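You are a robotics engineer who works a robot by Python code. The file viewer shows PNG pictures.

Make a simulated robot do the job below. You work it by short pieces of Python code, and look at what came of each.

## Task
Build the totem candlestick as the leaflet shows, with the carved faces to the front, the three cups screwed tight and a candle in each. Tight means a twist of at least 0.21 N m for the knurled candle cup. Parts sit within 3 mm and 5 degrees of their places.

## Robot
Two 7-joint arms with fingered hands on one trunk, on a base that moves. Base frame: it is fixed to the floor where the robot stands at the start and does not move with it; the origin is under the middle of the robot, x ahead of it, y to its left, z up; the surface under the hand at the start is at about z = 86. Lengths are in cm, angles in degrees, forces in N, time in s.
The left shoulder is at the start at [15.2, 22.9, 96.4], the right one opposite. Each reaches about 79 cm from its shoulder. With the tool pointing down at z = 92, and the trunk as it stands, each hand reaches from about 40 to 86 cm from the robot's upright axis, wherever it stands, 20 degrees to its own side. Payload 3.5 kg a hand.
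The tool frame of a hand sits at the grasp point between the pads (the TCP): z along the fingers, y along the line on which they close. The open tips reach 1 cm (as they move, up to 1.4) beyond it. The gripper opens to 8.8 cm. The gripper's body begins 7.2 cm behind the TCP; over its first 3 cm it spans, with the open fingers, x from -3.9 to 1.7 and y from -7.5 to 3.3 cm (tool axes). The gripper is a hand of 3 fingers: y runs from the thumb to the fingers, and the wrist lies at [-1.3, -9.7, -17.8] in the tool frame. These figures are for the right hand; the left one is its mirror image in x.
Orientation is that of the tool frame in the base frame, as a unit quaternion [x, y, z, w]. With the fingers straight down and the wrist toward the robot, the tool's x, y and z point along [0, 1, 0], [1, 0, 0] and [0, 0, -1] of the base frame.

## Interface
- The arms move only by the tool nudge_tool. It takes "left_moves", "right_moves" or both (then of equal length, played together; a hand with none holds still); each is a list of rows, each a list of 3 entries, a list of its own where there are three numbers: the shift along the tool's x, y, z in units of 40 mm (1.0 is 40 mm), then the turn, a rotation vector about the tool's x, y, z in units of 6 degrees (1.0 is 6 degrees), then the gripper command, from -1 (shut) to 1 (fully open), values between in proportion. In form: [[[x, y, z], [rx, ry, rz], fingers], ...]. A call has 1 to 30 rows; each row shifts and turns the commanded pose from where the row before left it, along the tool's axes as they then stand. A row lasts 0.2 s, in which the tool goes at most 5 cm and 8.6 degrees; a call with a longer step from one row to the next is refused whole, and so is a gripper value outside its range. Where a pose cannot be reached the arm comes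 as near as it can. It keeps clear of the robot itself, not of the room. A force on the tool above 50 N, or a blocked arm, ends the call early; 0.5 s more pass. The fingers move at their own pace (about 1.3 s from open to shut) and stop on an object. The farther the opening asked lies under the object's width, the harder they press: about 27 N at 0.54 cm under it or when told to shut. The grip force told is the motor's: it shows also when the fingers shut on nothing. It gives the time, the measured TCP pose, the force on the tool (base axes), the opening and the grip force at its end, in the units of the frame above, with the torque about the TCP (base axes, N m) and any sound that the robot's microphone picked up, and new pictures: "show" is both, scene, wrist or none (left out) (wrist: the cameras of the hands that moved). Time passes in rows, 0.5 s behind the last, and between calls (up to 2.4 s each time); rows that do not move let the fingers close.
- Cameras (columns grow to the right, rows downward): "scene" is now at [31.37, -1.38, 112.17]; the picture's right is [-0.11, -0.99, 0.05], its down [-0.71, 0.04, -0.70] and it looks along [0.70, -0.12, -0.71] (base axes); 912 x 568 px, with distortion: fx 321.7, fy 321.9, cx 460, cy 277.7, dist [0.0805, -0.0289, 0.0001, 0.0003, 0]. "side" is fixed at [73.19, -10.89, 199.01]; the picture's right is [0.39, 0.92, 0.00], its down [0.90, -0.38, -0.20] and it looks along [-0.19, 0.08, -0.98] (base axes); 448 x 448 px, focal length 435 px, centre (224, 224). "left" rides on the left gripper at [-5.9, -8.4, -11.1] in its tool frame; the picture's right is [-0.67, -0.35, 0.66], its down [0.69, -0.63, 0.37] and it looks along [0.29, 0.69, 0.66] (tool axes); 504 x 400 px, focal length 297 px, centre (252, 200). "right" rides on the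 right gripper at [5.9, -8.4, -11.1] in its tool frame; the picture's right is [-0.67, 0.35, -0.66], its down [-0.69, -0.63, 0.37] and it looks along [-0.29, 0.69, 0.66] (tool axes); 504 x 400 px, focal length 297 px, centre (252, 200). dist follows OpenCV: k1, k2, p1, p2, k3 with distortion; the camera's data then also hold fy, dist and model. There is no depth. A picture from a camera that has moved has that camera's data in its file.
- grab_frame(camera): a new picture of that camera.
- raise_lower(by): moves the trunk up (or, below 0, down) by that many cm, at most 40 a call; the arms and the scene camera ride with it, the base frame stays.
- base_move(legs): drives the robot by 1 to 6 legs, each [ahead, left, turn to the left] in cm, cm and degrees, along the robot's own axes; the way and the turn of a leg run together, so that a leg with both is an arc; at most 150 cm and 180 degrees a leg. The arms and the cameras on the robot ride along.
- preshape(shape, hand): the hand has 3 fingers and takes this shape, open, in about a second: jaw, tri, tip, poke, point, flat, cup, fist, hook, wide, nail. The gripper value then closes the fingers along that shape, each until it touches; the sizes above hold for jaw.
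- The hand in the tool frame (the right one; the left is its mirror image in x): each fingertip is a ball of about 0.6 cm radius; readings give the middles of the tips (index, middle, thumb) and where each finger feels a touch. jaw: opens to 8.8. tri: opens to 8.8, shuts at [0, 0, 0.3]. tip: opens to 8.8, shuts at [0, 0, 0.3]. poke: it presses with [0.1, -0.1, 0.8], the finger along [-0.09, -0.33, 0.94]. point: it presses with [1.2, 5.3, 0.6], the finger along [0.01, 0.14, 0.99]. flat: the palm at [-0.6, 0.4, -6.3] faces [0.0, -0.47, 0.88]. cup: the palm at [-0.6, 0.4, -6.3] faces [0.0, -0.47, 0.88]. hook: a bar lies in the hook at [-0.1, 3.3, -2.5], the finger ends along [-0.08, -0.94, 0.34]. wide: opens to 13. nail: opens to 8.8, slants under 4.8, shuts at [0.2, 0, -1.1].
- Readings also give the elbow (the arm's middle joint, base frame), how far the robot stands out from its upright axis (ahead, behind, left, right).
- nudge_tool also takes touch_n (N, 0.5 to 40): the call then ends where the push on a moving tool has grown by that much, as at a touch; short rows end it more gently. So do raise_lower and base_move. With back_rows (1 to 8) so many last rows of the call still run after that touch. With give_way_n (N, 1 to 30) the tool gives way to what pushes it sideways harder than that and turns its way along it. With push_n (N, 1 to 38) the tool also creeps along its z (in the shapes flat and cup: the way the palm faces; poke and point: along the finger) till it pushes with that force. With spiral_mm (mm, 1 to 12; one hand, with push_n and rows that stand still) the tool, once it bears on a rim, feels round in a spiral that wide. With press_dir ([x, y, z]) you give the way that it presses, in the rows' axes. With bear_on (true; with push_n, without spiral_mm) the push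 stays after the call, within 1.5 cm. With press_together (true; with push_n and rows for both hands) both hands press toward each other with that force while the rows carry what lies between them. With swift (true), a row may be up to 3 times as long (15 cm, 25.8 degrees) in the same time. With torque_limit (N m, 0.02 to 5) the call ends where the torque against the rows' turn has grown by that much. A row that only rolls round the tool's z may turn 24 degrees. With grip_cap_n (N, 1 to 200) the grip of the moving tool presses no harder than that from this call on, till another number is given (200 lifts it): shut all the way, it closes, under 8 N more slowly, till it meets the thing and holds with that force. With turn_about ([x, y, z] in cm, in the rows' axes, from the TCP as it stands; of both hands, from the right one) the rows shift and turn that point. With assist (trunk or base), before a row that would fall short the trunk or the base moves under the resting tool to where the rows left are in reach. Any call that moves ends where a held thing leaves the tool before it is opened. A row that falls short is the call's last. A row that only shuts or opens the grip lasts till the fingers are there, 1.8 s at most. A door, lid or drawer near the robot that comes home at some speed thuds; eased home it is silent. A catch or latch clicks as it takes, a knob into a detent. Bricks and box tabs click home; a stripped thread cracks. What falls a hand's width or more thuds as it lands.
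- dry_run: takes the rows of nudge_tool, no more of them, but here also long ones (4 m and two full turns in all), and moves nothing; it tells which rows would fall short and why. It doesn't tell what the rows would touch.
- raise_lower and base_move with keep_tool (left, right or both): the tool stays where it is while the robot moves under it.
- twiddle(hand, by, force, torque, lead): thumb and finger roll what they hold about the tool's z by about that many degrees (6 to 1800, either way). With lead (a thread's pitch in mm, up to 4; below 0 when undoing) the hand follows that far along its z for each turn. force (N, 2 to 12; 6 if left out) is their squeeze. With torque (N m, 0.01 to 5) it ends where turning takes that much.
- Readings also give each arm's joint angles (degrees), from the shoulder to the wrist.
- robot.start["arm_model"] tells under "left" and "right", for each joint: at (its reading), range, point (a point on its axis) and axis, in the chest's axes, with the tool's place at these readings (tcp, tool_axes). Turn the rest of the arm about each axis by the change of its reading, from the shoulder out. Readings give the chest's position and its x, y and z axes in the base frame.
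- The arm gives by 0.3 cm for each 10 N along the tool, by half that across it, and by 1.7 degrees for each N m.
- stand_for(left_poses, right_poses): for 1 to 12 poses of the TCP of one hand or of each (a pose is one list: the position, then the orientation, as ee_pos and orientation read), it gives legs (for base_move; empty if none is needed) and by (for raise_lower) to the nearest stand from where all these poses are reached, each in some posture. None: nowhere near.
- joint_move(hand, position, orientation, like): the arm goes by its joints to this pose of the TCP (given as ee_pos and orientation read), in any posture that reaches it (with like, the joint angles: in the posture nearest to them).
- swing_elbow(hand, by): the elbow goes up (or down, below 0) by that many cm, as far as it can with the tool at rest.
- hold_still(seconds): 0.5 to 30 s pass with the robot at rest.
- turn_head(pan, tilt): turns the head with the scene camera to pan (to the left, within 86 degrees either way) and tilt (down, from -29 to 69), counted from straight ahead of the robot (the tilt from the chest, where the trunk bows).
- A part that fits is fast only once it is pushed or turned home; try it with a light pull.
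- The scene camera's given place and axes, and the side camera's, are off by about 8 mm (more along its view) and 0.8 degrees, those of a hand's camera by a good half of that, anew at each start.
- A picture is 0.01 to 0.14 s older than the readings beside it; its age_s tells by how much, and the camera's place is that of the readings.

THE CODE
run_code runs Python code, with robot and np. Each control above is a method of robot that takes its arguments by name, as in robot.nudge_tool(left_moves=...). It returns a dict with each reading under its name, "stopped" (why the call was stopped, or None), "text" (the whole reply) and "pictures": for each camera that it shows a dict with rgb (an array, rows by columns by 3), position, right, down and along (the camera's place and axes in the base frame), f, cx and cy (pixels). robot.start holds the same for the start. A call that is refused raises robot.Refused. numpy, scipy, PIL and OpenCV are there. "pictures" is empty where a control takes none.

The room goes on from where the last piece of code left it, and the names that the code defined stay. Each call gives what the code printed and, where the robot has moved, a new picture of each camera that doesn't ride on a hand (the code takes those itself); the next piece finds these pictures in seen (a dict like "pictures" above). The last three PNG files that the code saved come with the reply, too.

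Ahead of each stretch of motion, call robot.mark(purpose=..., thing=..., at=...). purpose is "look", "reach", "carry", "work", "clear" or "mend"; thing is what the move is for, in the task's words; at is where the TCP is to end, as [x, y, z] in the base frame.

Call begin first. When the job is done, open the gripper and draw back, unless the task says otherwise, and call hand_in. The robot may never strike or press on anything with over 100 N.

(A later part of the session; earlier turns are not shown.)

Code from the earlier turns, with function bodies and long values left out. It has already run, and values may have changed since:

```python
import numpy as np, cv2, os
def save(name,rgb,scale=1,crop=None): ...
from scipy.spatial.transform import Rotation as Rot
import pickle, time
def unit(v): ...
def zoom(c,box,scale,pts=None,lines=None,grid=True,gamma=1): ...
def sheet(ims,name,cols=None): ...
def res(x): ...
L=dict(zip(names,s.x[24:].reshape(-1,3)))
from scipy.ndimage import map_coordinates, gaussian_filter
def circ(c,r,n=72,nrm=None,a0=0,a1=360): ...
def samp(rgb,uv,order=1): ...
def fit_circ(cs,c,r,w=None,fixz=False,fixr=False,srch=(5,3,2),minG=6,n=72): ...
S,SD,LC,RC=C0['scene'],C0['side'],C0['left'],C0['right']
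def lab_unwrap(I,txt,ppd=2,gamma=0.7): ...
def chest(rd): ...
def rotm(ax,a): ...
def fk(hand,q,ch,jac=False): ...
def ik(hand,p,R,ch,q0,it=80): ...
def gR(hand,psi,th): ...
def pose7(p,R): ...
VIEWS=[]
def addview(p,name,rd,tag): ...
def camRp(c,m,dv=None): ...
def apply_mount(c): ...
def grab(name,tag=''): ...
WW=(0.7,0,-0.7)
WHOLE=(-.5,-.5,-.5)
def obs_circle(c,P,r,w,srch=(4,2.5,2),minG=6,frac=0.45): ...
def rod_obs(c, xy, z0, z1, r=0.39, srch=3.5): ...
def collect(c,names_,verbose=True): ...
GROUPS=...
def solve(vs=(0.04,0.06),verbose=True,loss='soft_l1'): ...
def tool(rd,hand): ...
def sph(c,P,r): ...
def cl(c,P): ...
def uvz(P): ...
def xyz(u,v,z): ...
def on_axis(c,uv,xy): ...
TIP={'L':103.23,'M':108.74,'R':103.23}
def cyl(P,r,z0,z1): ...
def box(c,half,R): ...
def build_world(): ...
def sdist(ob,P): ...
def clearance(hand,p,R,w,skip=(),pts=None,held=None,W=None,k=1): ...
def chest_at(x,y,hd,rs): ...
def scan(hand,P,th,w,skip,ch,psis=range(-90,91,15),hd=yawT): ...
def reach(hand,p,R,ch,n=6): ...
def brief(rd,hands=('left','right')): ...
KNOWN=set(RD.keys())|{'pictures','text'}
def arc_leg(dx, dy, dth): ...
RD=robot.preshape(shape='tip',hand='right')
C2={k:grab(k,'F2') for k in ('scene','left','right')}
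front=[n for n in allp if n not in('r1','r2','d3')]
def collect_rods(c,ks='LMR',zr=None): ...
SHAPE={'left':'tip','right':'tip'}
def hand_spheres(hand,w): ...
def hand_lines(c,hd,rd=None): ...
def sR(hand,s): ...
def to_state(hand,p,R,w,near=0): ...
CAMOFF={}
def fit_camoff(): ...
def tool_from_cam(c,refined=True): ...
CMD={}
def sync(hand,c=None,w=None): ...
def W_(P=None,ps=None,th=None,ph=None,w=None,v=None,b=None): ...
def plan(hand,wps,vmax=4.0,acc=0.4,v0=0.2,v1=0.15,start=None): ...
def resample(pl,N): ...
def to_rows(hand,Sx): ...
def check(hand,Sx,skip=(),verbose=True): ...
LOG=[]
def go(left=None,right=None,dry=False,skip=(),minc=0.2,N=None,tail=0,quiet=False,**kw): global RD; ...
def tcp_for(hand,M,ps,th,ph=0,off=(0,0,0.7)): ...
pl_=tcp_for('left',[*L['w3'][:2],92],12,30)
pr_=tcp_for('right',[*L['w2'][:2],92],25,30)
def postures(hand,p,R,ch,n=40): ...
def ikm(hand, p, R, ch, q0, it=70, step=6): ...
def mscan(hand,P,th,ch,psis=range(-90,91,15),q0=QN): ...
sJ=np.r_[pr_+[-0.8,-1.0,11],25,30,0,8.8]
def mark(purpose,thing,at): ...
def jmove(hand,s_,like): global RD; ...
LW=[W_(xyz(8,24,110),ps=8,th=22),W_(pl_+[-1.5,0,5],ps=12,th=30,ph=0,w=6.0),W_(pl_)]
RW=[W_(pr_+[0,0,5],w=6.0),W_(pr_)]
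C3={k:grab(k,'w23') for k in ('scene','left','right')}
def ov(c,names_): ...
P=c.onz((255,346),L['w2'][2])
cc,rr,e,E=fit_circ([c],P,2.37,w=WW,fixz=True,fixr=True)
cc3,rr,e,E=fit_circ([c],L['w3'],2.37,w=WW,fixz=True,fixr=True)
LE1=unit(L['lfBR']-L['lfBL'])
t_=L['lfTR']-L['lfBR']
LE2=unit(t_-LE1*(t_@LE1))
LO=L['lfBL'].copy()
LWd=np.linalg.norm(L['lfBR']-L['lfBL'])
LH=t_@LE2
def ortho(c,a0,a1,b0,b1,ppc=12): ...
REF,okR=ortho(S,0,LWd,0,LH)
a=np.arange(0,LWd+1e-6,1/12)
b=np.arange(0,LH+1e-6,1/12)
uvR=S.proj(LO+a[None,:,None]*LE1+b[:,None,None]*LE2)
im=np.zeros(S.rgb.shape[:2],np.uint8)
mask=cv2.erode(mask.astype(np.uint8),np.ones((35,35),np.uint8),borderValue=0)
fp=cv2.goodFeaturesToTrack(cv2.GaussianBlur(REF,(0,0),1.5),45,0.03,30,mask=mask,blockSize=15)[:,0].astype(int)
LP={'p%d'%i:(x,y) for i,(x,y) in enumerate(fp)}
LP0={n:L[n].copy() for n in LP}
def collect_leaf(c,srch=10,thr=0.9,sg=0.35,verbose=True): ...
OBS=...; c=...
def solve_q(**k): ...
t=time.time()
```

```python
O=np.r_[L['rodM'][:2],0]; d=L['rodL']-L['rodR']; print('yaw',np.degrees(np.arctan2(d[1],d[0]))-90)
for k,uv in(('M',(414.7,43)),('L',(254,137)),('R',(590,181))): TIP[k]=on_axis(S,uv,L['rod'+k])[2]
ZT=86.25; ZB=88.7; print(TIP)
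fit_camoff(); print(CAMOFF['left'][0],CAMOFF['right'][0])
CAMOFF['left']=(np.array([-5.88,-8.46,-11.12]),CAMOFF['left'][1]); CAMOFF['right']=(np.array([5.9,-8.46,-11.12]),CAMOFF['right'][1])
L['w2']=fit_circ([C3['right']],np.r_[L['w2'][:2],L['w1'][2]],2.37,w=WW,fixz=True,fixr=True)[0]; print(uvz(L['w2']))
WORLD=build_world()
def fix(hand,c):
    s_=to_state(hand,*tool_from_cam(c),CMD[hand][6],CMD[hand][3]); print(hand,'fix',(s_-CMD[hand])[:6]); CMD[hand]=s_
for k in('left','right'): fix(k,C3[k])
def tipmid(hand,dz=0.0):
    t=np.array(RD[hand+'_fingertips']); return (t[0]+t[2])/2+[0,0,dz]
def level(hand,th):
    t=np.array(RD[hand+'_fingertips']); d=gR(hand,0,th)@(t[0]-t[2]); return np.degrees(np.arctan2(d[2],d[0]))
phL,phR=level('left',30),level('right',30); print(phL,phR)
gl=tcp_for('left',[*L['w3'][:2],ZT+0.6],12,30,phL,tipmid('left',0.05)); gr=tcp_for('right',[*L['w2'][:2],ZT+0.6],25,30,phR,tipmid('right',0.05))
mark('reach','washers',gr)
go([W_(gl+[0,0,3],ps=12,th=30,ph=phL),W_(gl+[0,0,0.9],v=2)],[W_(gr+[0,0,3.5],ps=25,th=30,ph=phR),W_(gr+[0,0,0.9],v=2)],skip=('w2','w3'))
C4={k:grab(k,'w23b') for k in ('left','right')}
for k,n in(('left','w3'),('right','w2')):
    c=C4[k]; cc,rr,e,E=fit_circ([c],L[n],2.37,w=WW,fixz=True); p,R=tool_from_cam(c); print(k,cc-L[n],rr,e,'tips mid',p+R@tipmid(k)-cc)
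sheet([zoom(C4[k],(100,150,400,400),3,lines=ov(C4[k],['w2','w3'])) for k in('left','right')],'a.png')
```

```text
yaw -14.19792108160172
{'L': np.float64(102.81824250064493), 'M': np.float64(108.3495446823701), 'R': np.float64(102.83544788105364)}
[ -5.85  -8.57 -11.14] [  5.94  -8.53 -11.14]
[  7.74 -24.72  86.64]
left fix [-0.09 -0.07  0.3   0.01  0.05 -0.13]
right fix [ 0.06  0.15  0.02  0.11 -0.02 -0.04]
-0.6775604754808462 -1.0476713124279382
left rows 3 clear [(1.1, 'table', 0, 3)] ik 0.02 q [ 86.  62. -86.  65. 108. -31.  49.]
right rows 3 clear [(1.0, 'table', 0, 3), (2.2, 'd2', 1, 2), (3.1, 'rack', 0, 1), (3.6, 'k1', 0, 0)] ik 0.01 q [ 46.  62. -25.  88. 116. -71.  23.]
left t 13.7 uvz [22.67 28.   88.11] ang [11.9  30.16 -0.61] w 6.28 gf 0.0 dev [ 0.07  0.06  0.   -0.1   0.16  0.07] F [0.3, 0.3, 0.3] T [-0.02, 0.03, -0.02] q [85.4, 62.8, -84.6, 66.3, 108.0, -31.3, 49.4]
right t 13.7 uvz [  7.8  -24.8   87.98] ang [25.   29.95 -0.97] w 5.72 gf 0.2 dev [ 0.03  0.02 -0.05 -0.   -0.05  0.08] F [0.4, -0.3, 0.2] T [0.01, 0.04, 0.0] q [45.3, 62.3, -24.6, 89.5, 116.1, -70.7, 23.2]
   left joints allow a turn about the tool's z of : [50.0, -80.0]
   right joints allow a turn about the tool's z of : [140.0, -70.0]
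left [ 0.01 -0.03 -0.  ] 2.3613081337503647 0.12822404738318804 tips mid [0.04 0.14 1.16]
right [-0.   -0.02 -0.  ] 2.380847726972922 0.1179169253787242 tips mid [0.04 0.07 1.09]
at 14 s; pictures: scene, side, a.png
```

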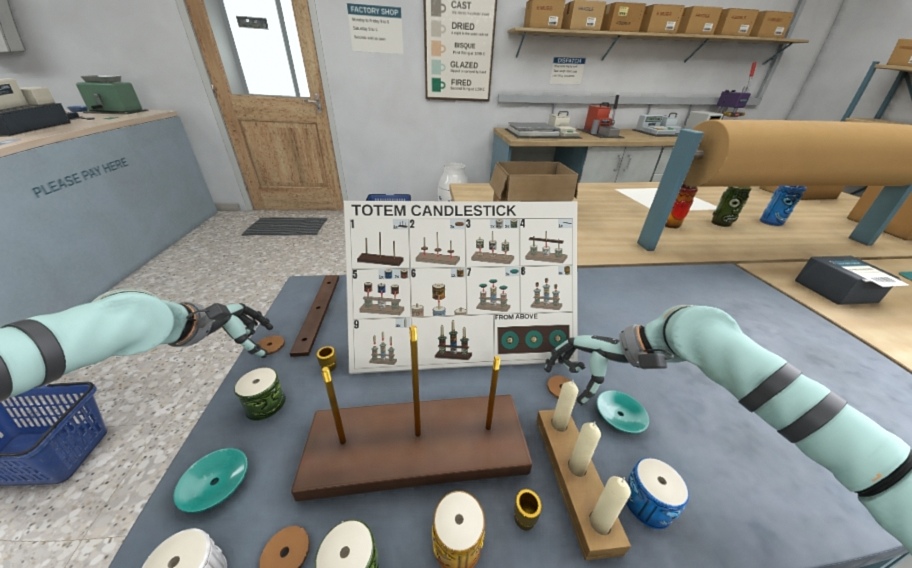

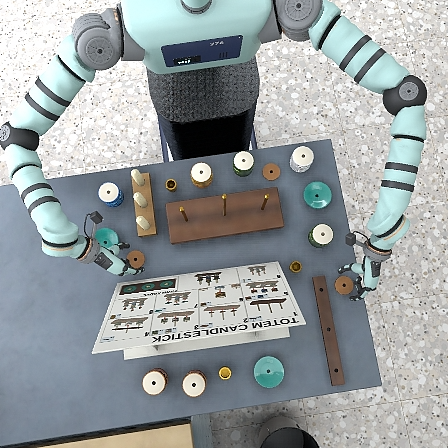

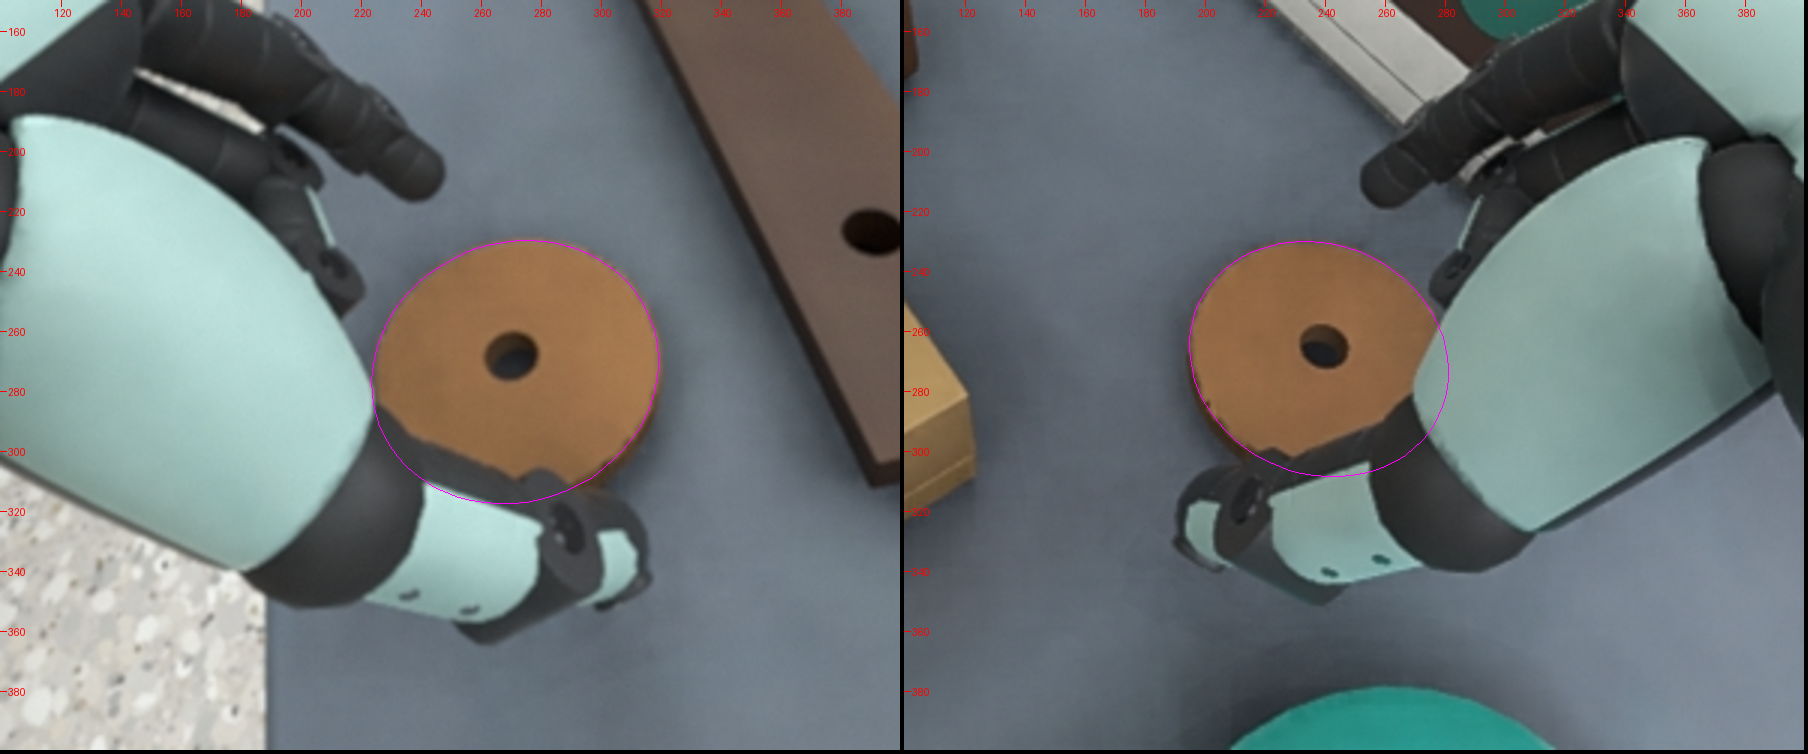

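```python
def down(hand,dz,step=0.25,touch=2.0,dxy=(0,0),**kw):
    global RD
    n=int(np.ceil(abs(dz)/step)); s0=CMD[hand].copy(); Sx=np.array([s0+np.r_[dxy[0]*min(1,i/2),dxy[1]*min(1,i/2),-dz*i/n,0,0,0,0] for i in range(n+1)])
    RD=robot.nudge_tool(**{hand+'_moves':to_rows(hand,Sx)},touch_n=touch,**kw); LOG.append(RD['text'])
    m=to_state(hand,*tool(RD,hand),s0[6],s0[3]); CMD[hand]=Sx[-1].copy()
    if RD['stopped']: CMD[hand][2]=m[2]
    print(hand,'t',RD['clock'],'stop:',RD['stopped'],'| z',m[2],'dev',(m-CMD[hand])[:6],'F',RD[hand+'_wrist_force'],'T',RD[hand+'_wrist_torque'],'w',RD[hand+'_gripper_width'],'gf',RD[hand+'_gripper_force'])
    extra(); return RD
def extra():
    for k in RD:
        if k not in KNOWN and 'allow a turn' not in k: print('  ',k,':',RD[k])
def grip(hand,w,n=1,**kw):
    global RD
    RD=robot.nudge_tool(**{hand+'_moves':[[[0,0,0],[0,0,0],float(np.clip(w/4.4-1,-1,1))]]*n},**kw); LOG.append(RD['text']); CMD[hand][6]=w
    print(hand,'t',RD['clock'],'stop:',RD['stopped'],'pos',RD[hand+'_ee_pos'],'w',RD[hand+'_gripper_width'],'gf',RD[hand+'_gripper_force'],'F',RD[hand+'_wrist_force'],'tips',RD[hand+'_fingertips']); extra(); return RD
def dn(hand): return [float(v) for v in sR(hand,CMD[hand]).T@np.array([0,0,-1.])]
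mark('reach','washer',gr)
down('right',1.4,step=0.2,touch=1.5)
c=grab('right','touch'); p,R=tool_from_cam(c); print([p+R@np.array(t) for t in RD['right_fingertips']])
print(RD['text'])
```

```text
right t 15.5 stop: stopped in row 6 (right hand): the force on the tool changed by as much as was asked; the commanded pose now lies on the row's line, as far along as the tool got | z 87.05 dev [ 0.04 -0.2   0.   -0.   -0.05  0.08] F [-0.4, 1.3, 0.0] T [0.0, -0.02, 0.02] w 5.72 gf 0.1
   stopped in row 6 (right hand) : the force on the tool changed by as much as was asked; the commanded pose now lies on the row's line, as far along as the tool got
[array([ 56.06, -26.8 ,  86.8 ]), array([ 52.67, -30.32,  90.13]), array([ 48.87, -28.16,  86.83])]
clock: 15.5
left_ee_pos: [79.76, 20.08, 88.1]
left_orientation: [0.697, 0.668, -0.184, 0.184]
left_wrist_force: [0.0, -0.3, 0.3]
left_wrist_torque: [-0.02, 0.02, -0.03]
left_gripper_width: 6.28
left_gripper_force: 0.0
left_shape: tip
left_fingertips: [[0.0, 3.49, 0.41], [0.78, -0.27, -3.98], [-0.05, -3.75, 0.34]]
left_joint angles: [85.4, 62.8, -84.7, 66.4, 107.9, -31.3, 49.5]
left_elbow: [45.42, 43.93, 110.38]
right_ee_pos: [52.45, -27.67, 87.05]
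right_orientation: [0.614, 0.746, 0.171, -0.194]
right_wrist_force: [-0.4, 1.3, 0.0]
right_wrist_torque: [0.0, -0.02, 0.02]
right_gripper_width: 5.72
right_gripper_force: 0.1
right_shape: tip
right_fingertips: [[-0.07, 3.63, 0.31], [-0.79, -0.31, -4.04], [0.03, -3.68, 0.19]]
right_joint angles: [44.6, 61.6, -24.7, 88.9, 115.6, -70.2, 22.1]
right_elbow: [15.92, -41.31, 99.21]
right joints allow a turn about the tool's z of: [140.0, -80.0]
trunk travel left (down, up): [-18.2, 27.3]
robot x, y, heading: [3.91, 10.5, -13.9]
stands out: [76.1, 24.8, 49.5, 54.7]
chest position: [7.0, 9.76, 110.15]
chest axes: [[0.9508, -0.2366, -0.1998], [0.2415, 0.9704, 0.0002], [0.1939, -0.0484, 0.9798]]
head pan, tilt: [-7.2, 20.7]
stopped in row 6 (right hand): the force on the tool changed by as much as was asked; the commanded pose now lies on the row's line, as far along as the tool got
at 16 s; pictures: scene, side
```

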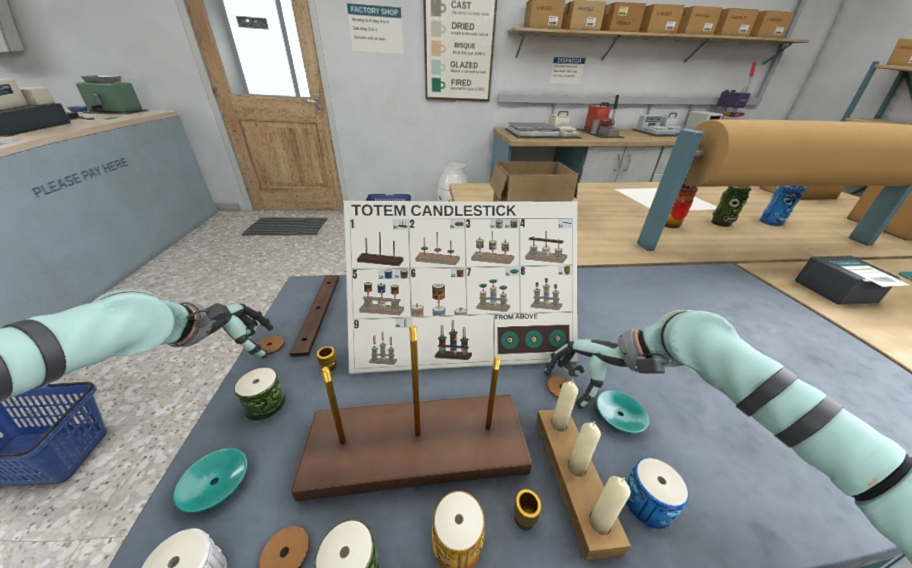

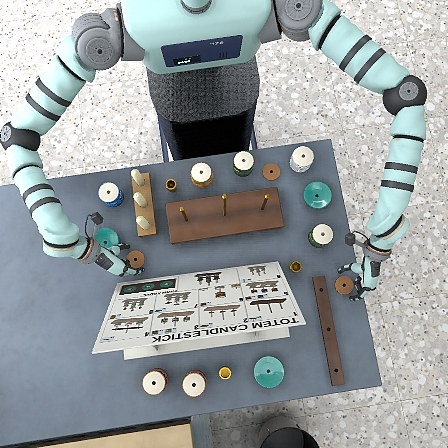

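```python
KNOWN|={k for k in RD if k.startswith('stopped in')}
def extra():
    for k in RD:
        if k not in KNOWN and 'allow a turn' not in k and not k.startswith('stopped in'): print('  ',k,':',RD[k])
fix('right',c)
grip('right',0,n=1,grip_cap_n=6,push_n=2,press_dir=dn('right'))
cg=grab('right','w2 gripped'); fix('right',cg)
print(fit_circ([cg],L['w2'],2.37,w=WW,fixz=True)[:3],L['w2'])
sheet([zoom(c,(130,150,380,370),3.5),zoom(cg,(130,150,380,370),3.5)],'a.png')
```

```text
right fix [ 0.09 -0.12 -0.01  0.06  0.17  0.11]
right t 17.2 stop: None pos [52.44, -27.53, 87.26] w 3.5 gf 5.9 F [-0.3, 0.0, 5.7] tips [[0.1, 2.17, 0.3], [-0.84, -0.29, -4.63], [0.08, -2.31, 0.19]]
   right_touch : [[-0.28, 2.14, 0.79], None, [-0.35, -2.48, 0.83]]
right fix [ 0.06  0.03  0.22  0.02 -0.25 -0.19]
(array([ 52.18, -27.49,  86.64]), np.float64(2.3809283186754606), np.float64(0.11456514385500917)) [ 52.4  -27.36  86.64]
at 17 s; pictures: scene, side, a.png
```

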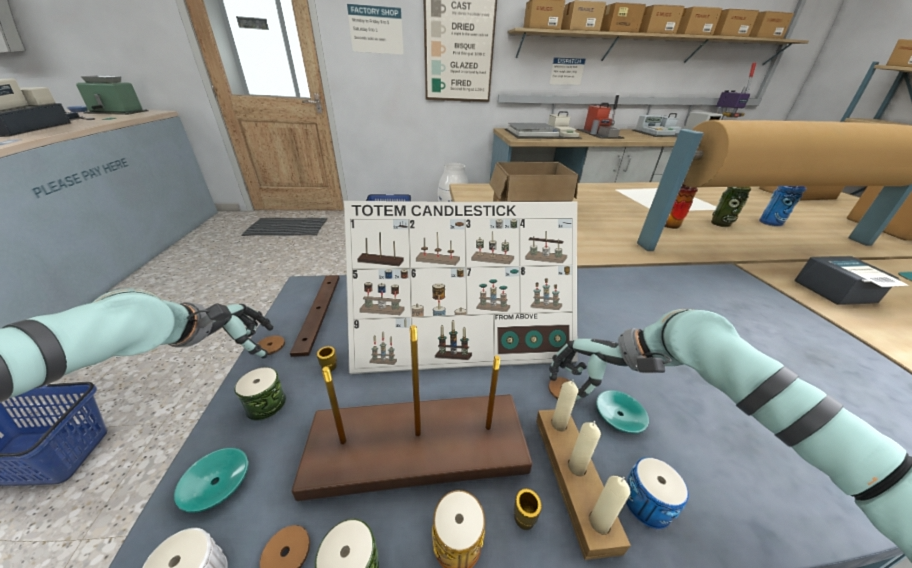

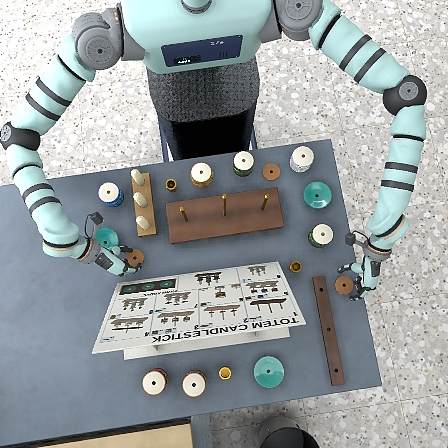

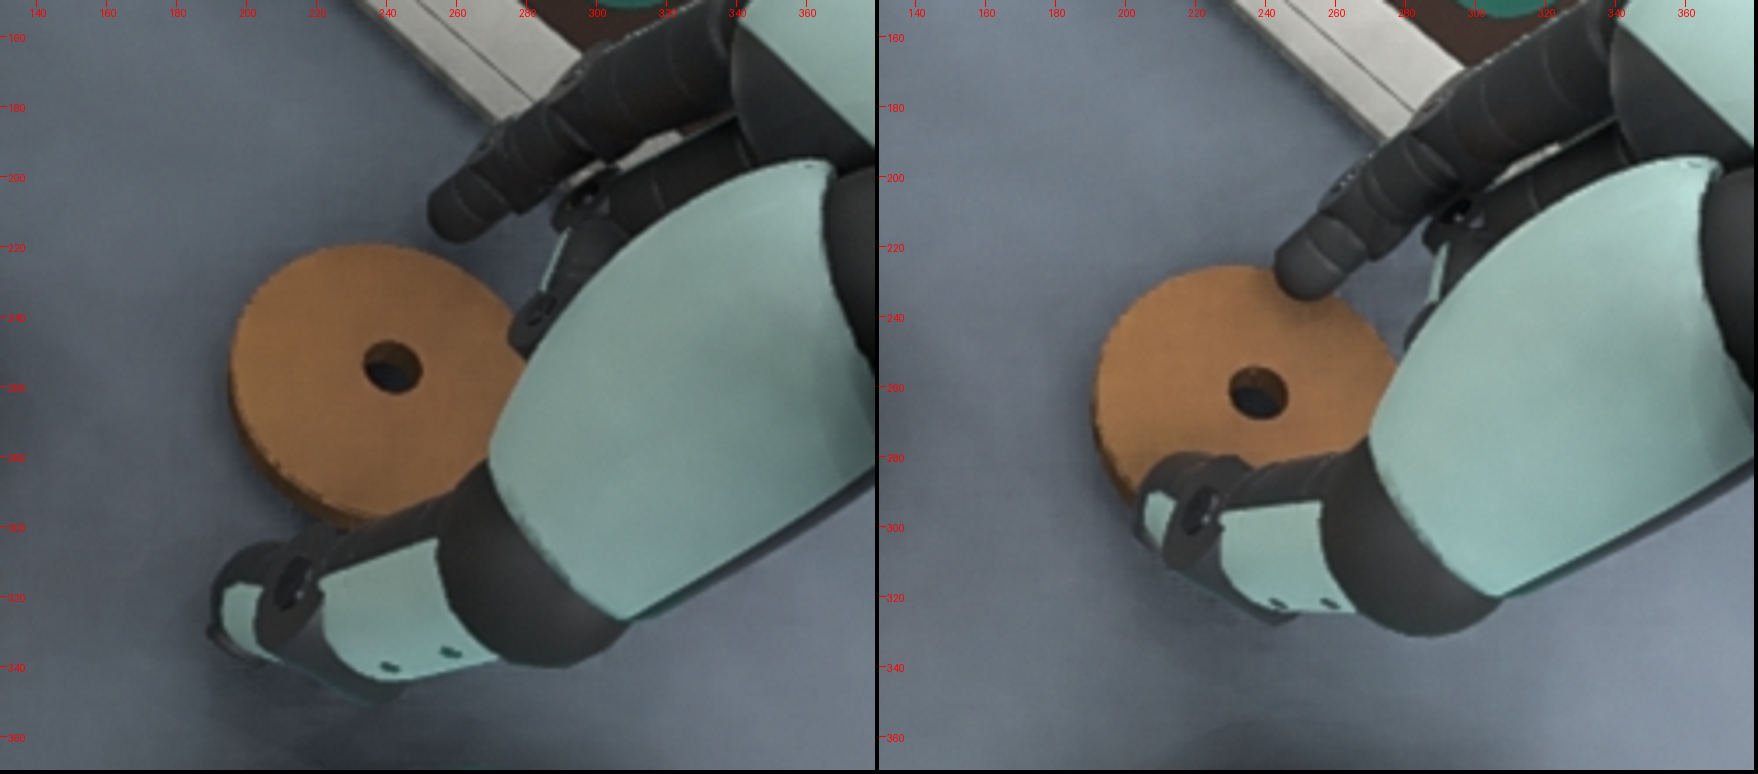

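```python
c=C4['left']; P=fit_circ([c],L['w3'],0.45,w=(-.8,-.3,0),fixz=True); print(P[:3]); P=P[0]
ims=[]
u=c.proj(P)
ims.append(zoom(c,(u[0]-16,u[1]-16,u[0]+16,u[1]+16),20,lines=[cl(c,circ(P-[0,0,t],0.45)) for t in(0,0.3,0.4)],gamma=0.5))
ct=VIEWS[-2]; P=fit_circ([ct],L['w2'],2.37,w=WW,fixz=True)[0]; u=ct.proj(P)
ims.append(zoom(ct,(u[0]-55,u[1]-10,u[0]+5,u[1]+50),11,lines=[cl(ct,circ(P-[0,0,t],2.38)) for t in(0,0.3,0.4)],gamma=0.6))
sheet(ims,'a.png')
# camera motion between the two pictures, from the leaflet's edge and the table's texture
a=cv2.cvtColor(ct.rgb,cv2.COLOR_RGB2GRAY); b=cv2.cvtColor(cg.rgb,cv2.COLOR_RGB2GRAY)
m=np.zeros_like(a); m[:170,:300]=255; m[:,:170]=255
p0=cv2.goodFeaturesToTrack(a,40,0.02,10,mask=m); p1,stt,_=cv2.calcOpticalFlowPyrLK(a,b,p0,None,winSize=(21,21))
print(np.c_[p0[:,0],(p1-p0)[:,0]][:14]); print(cg.p-ct.p)
save('b.png',cg.rgb,2)
```

```text
(array([79.61, 19.78, 86.64]), np.float64(0.4426088195112757), np.float64(0.007791635593698831))
[[280.    21.    -0.75   3.26]
 [168.    26.    -0.07   2.74]
 [162.    38.    -0.14   2.57]
 [272.    14.    -0.67   3.3 ]
 [296.    35.    -0.73   3.01]
 [180.    39.    -0.14   2.64]
 [295.    21.    -0.9    3.33]
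 [222.   103.     0.     2.34]
 [260.    42.    -0.58   3.44]
 [174.    51.    -0.23   2.49]
 [295.   166.     1.12   3.36]
 [153.    18.     0.37   2.79]
 [196.    25.    -0.5    3.41]
 [207.     2.    -5.37  12.62]]
[0.01 0.07 0.19]
at 17 s; pictures: a.png, b.png
```

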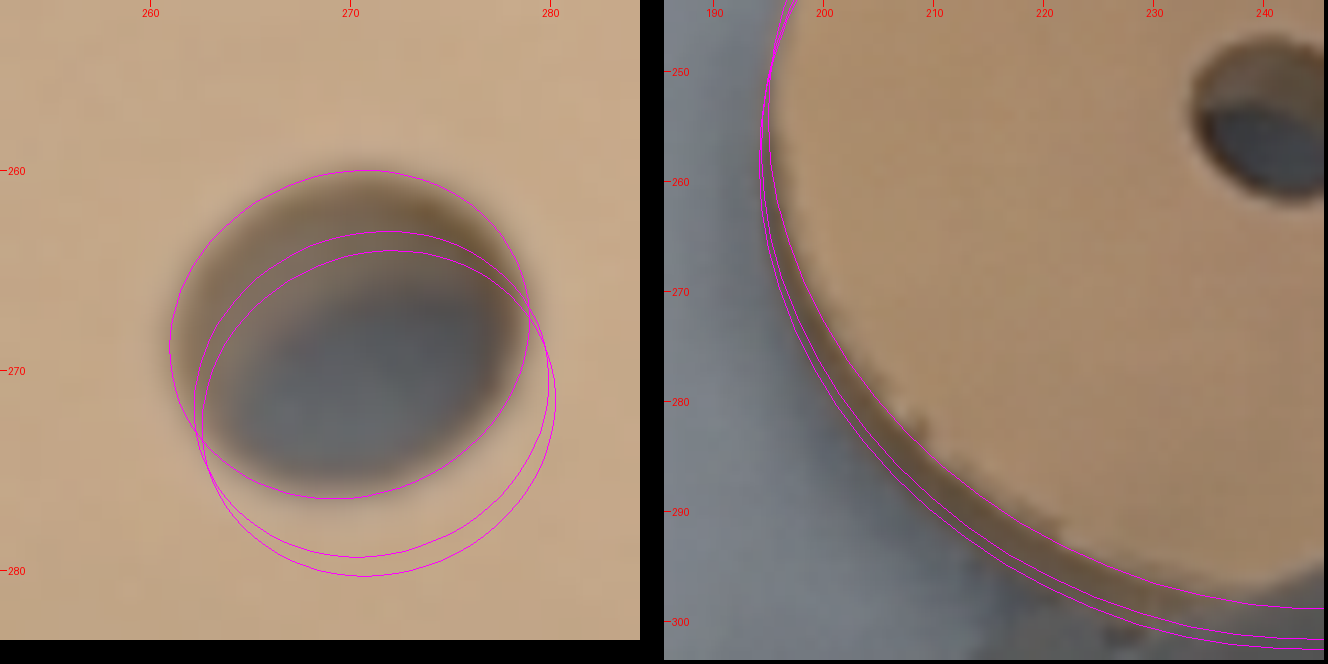

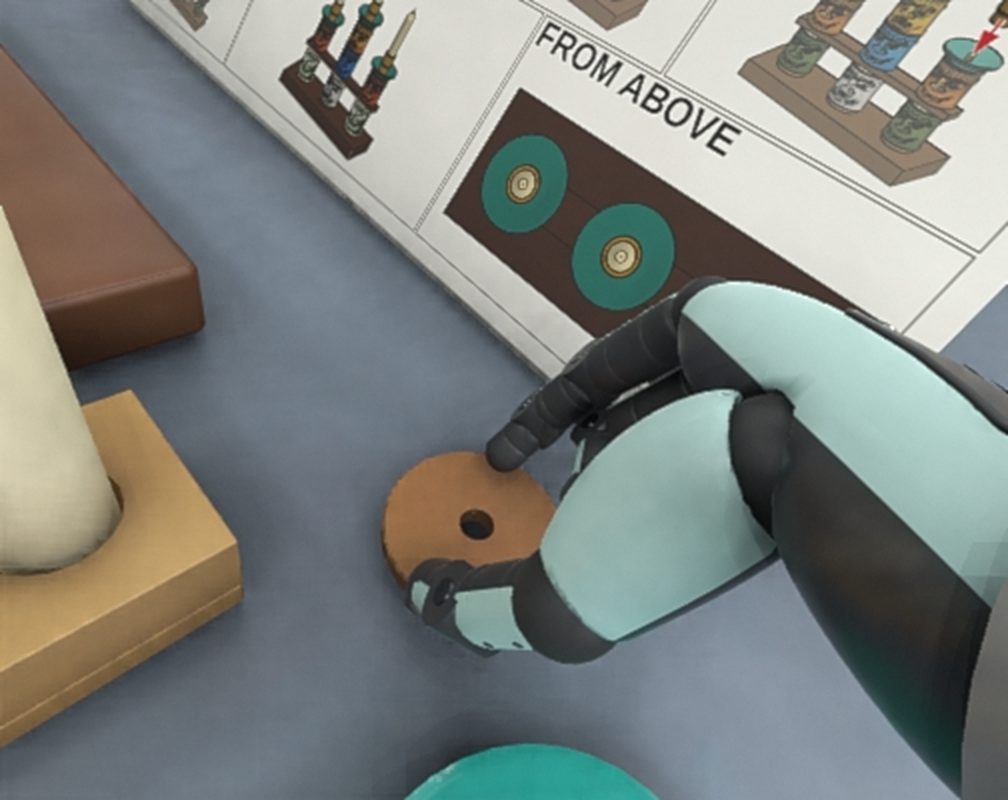

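```python
ZT=86.1; WORLD=build_world()
mark('mend','washer',CMD['right'][:3]+[0,0,1.0])
go(right=[W_(CMD['right'][:3]+[0,0,0.5],v=1),W_(CMD['right'][:3]+[0,0,1.0],w=3.6)],skip=('w2','table'))
RD=robot.preshape(shape='nail',hand='right'); RD=robot.preshape(shape='nail',hand='left'); SHAPE.update(left='nail',right='nail')
CMD['left'][6]=CMD['right'][6]=8.8; brief(RD)
RD=robot.nudge_tool(left_moves=[[[0,0,0],[0,0,0],5.3/4.4-1]],right_moves=[[[0,0,0],[0,0,0],5.3/4.4-1]]); CMD['left'][6]=CMD['right'][6]=5.3; brief(RD)
C5={k:grab(k,'nail') for k in ('left','right','scene')}
def tipsov(c,hd):
    p,R=tool_from_cam(C5[hd]) if c.name=='scene' else tool_from_cam(c); return [np.r_[sph(c,p+R@np.array(t),0.6),sph(c,p+R@np.array(t),0.6)[:1]] for t in c.rd[hd+'_fingertips']]
sheet([zoom(C5[k],(130,150,380,400),3.3,lines=tipsov(C5[k],k),gamma=0.6) for k in('left','right')]+[zoom(C5['scene'],(200,295,300,375),8,gamma=0.6),zoom(C5['scene'],(530,325,630,415),8,gamma=0.6)],'a.png',2)
```

```text
right rows 3 clear [(1.7, 'leaf', 26, 0), (2.0, 'd2', 3, 3)] ik 0.01 q [ 46.  62. -25.  88. 117. -71.  22.]
right t 18.4 uvz [  7.82 -24.8   88.07] ang [25.08 30.13 -1.01] w 3.62 gf 0.1 dev [-0.11  0.1  -0.19 -0.    0.21  0.12] F [0.3, -0.2, 0.3] T [-0.01, 0.02, -0.01] q [45.5, 62.3, -24.7, 89.4, 116.2, -70.8, 23.4]
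   right joints allow a turn about the tool's z of : [140.0, -70.0]
t 20.6 stopped: None
left [79.76, 20.09, 88.1] [0.697, 0.668, -0.184, 0.184] F [-0.7, -0.3, -0.5] T [-0.01, 0.0, 0.0] w 8.23 gf 0.0 tips [[0.02, 5.1, 0.16], [0.78, -0.27, -3.98], [-0.06, -5.04, 0.05]] q [85.4, 62.9, -84.7, 66.4, 107.9, -31.3, 49.5]
right [52.47, -27.46, 88.05] [0.613, 0.746, 0.172, -0.195] F [0.0, 0.4, 0.9] T [0.01, -0.01, 0.01] w 8.06 gf 0.1 tips [[-0.02, 4.86, 0.08], [-0.85, -0.32, -4.01], [0.03, -4.96, 0.09]] q [45.5, 62.3, -24.7, 89.4, 116.2, -70.8, 23.4]
t 23.1 stopped: None
left [79.65, 20.1, 88.15] [0.697, 0.668, -0.184, 0.184] F [0.2, 0.2, -0.7] T [0.01, -0.04, 0.02] w 5.33 gf 0.1 tips [[0.02, 3.13, -0.79], [0.87, -0.38, -4.05], [0.01, -3.37, -0.83]] q [85.5, 63.0, -84.8, 66.7, 107.6, -31.2, 49.8]
right [52.47, -27.46, 88.05] [0.613, 0.746, 0.172, -0.195] F [-0.3, -0.2, -0.3] T [0.0, -0.01, 0.01] w 5.37 gf 0.1 tips [[-0.09, 3.23, -0.84], [-0.77, -0.23, -3.88], [-0.03, -3.32, -0.79]] q [45.5, 62.3, -24.7, 89.4, 116.2, -70.8, 23.4]
   left_mean force : [0.17, 0.06, -0.07]
   right_mean force : [0.06, 0.0, -0.08]
   left joints allow a turn about the tool's z of : [50.0, -70.0]
   right joints allow a turn about the tool's z of : [140.0, -70.0]
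at 23 s; pictures: scene, side, a.png
```

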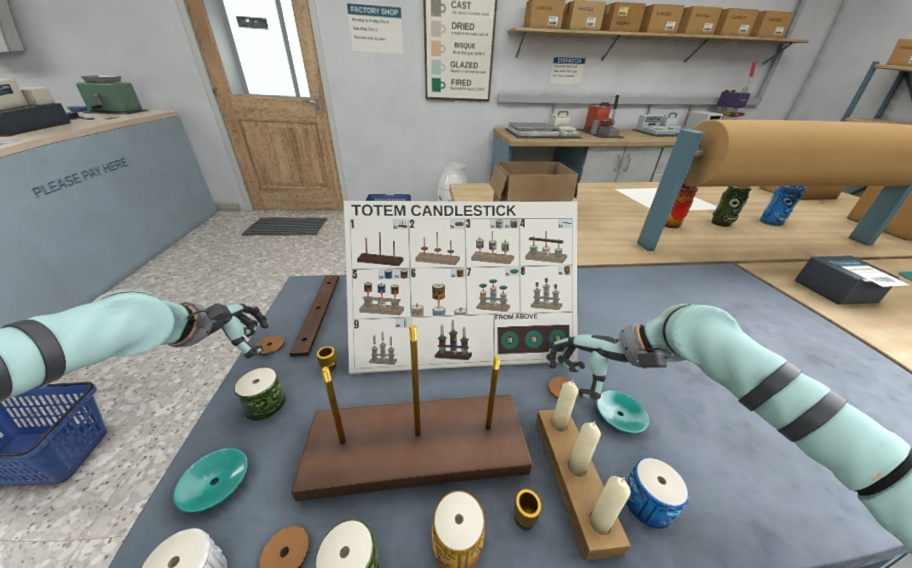

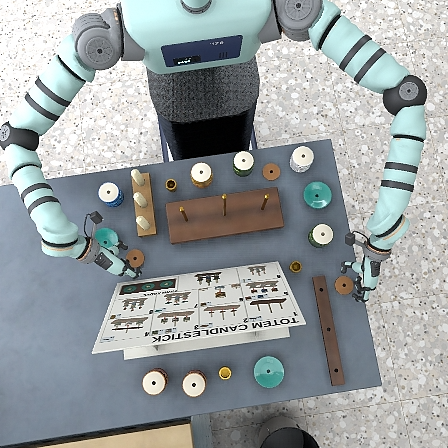

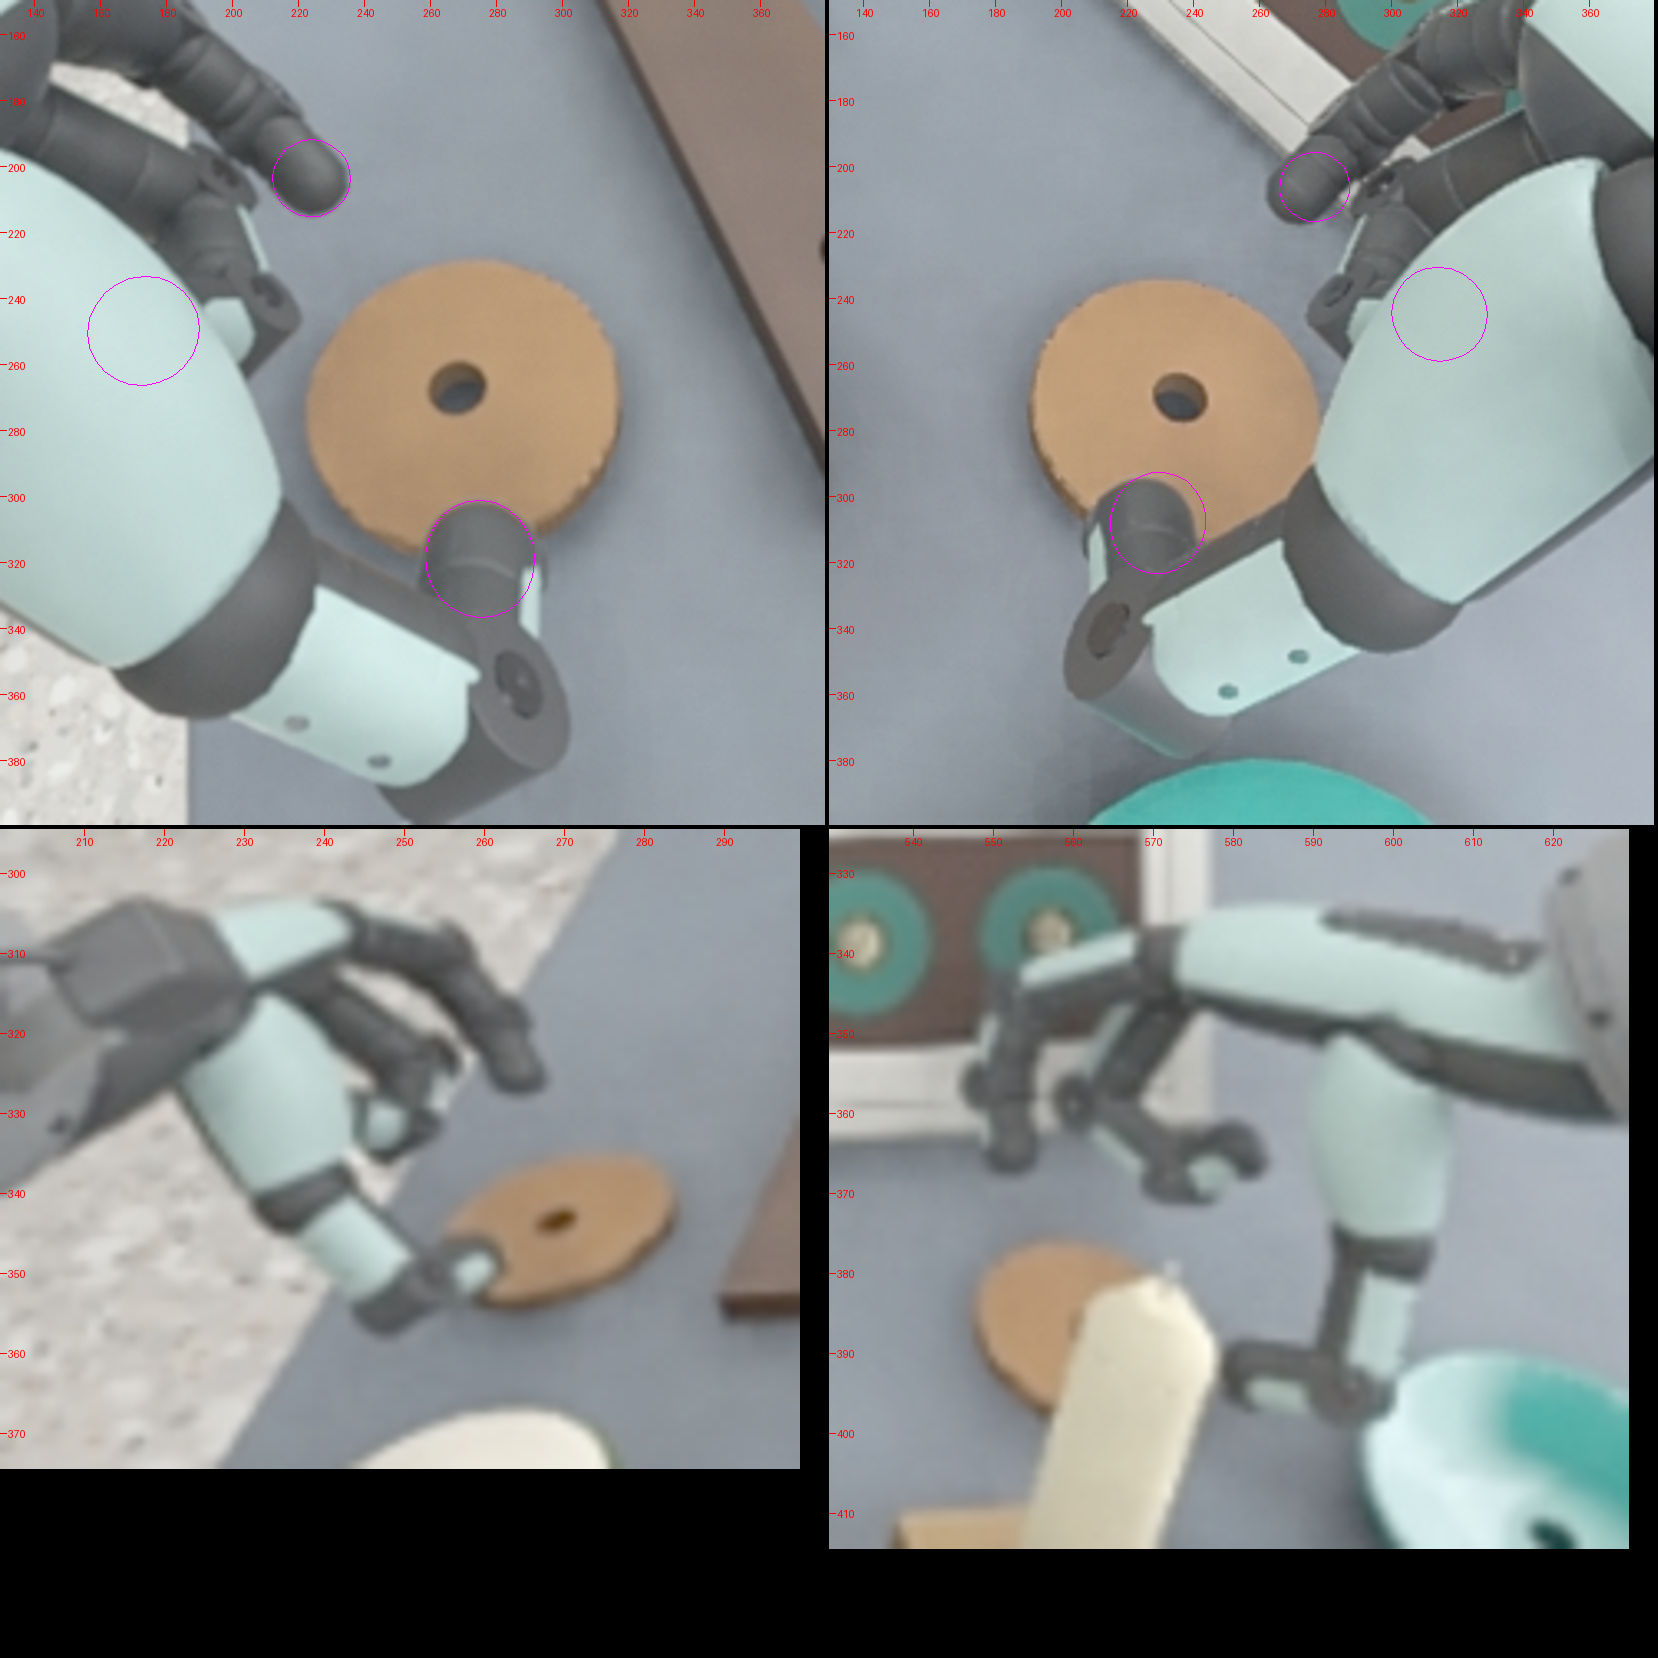

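```python
for k in('left','right'): fix(k,C5[k])
L['w3h']=fit_circ([C5['left']],L['w3'],2.37,w=WW,fixz=True)[0]; L['w2']=fit_circ([C5['right']],L['w2'],2.37,w=WW,fixz=True)[0]
phL=level('left',30); gl=tcp_for('left',[*L['w3h'][:2],ZT+0.7],12,30,phL,tipmid('left')); print(phL,gl,CMD['left'])
mark('reach','washer',gl)
go([W_(gl+[0,0,0.8],ph=phL,v=1.5)],skip=('w3',))
down('left',1.3,step=0.2,touch=3)
c=grab('left','touch'); p,R=tool_from_cam(c); print([p+R@np.array(t) for t in RD['left_fingertips']],RD['left_fingertips'],RD.get('left_touch'))
zoom(c,(150,160,370,400),4,gamma=0.6).save('a.png')
```

```text
left fix [-0.21  0.05 -0.   -0.02  0.12  0.31]
right fix [-0.05  0.17 -0.28  0.08  0.09  0.21]
-0.3494207328070286 [79.51 19.39 86.11] [79.5  20.09 88.11 11.98 30.12 -0.37  5.3 ]
left rows 2 clear [(0.1, 'table', 0, 2)] ik 0.01 q [ 85.  61. -85.  65. 107. -30.  50.]
Traceback (most recent call last):
  File "code30", line 6, in <module>
    go([W_(gl+[0,0,0.8],ph=phL,v=1.5)],skip=('w3',))
    ~~^^^^^^^^^^^^^^^^^^^^^^^^^^^^^^^^^^^^^^^^^^^^^^
  File "code18", line 84, in go
    if not ok: raise RuntimeError('clearance too small')
               ^^^^^^^^^^^^^^^^^^^^^^^^^^^^^^^^^^^^^^^^^
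RuntimeError: clearance too small
at 23 s; pictures: none, as the robot has not moved
```

```python
_hs_old=hand_spheres
def hand_spheres(hand,w):
    A,nf=_hs_old(hand,w)
    if SHAPE[hand]=='nail':
        k=np.clip((8.8-w)/4,0,1); a=w/2+0.6; sx=1 if hand=='right' else -1; S_=[]
        def chain(P,n=3):
            for p,q in zip(P[:-1],P[1:]):
                for t in np.linspace(0,1,n,endpoint=False): S_.append(np.array(p)*(1-t)+np.array(q)*t)
            S_.append(np.array(P[-1],float))
        chain([(0,-a,0.1-1.05*k,0.65),(0,-a-1.45*k,-1.5-0.5*k,0.9),(0.1*sx,-(0.45*a+2.4),-4.0,0.95),(0.3*sx,-3.0,-6.8,1.6)])
        chain([(0,a,0.15-1.1*k,0.6),(0.15*sx,a+0.8*k,-1.3-0.6*k,0.7),(0.45*sx,0.45*a+2.7,-3.8,0.85),(1.0*sx,2.2,-6.8,1.0)])
        A[:20]=np.array(S_)
    return A,nf
go([W_(gl+[0,0,0.8],ph=phL,v=1.5)],skip=('w3',))
down('left',1.3,step=0.2,touch=3)
c=grab('left','touch'); p,R=tool_from_cam(c); print([p+R@np.array(t) for t in RD['left_fingertips']],RD['left_fingertips'],RD.get('left_touch'))
zoom(c,(150,160,370,400),4,gamma=0.6).save('a.png')
```

```text
left rows 2 clear [(0.8, 'table', 0, 2)] ik 0.01 q [ 85.  61. -85.  65. 107. -30.  50.]
left t 23.9 uvz [22.8  27.24 86.96] ang [11.9  30.16 -0.61] w 5.33 gf 0.0 dev [ 0.21 -0.06  0.05 -0.08  0.05 -0.26] F [-0.3, -0.5, -0.1] T [0.02, 0.0, -0.01] q [84.9, 61.3, -85.3, 65.8, 106.1, -29.9, 50.6]
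   left joints allow a turn about the tool's z of : [50.0, -70.0]
left t 25.7 stop: stopped in row 7 (left hand): the force on the tool changed by as much as was asked; the commanded pose now lies on the row's line, as far along as the tool got | z 85.99 dev [ 0.26  0.13  0.   -0.04 -0.13 -0.08] F [0.1, -0.4, -0.3] T [0.01, 0.02, 0.0] w 5.17 gf 0.0
[array([82.83, 19.78, 86.82]), array([79.39, 22.28, 89.19]), array([76.4 , 19.94, 86.87])] [[0.02, 3.13, -0.79], [0.87, -0.38, -4.05], [-0.09, -3.3, -0.83]] None
at 26 s; pictures: scene, side, a.png
```

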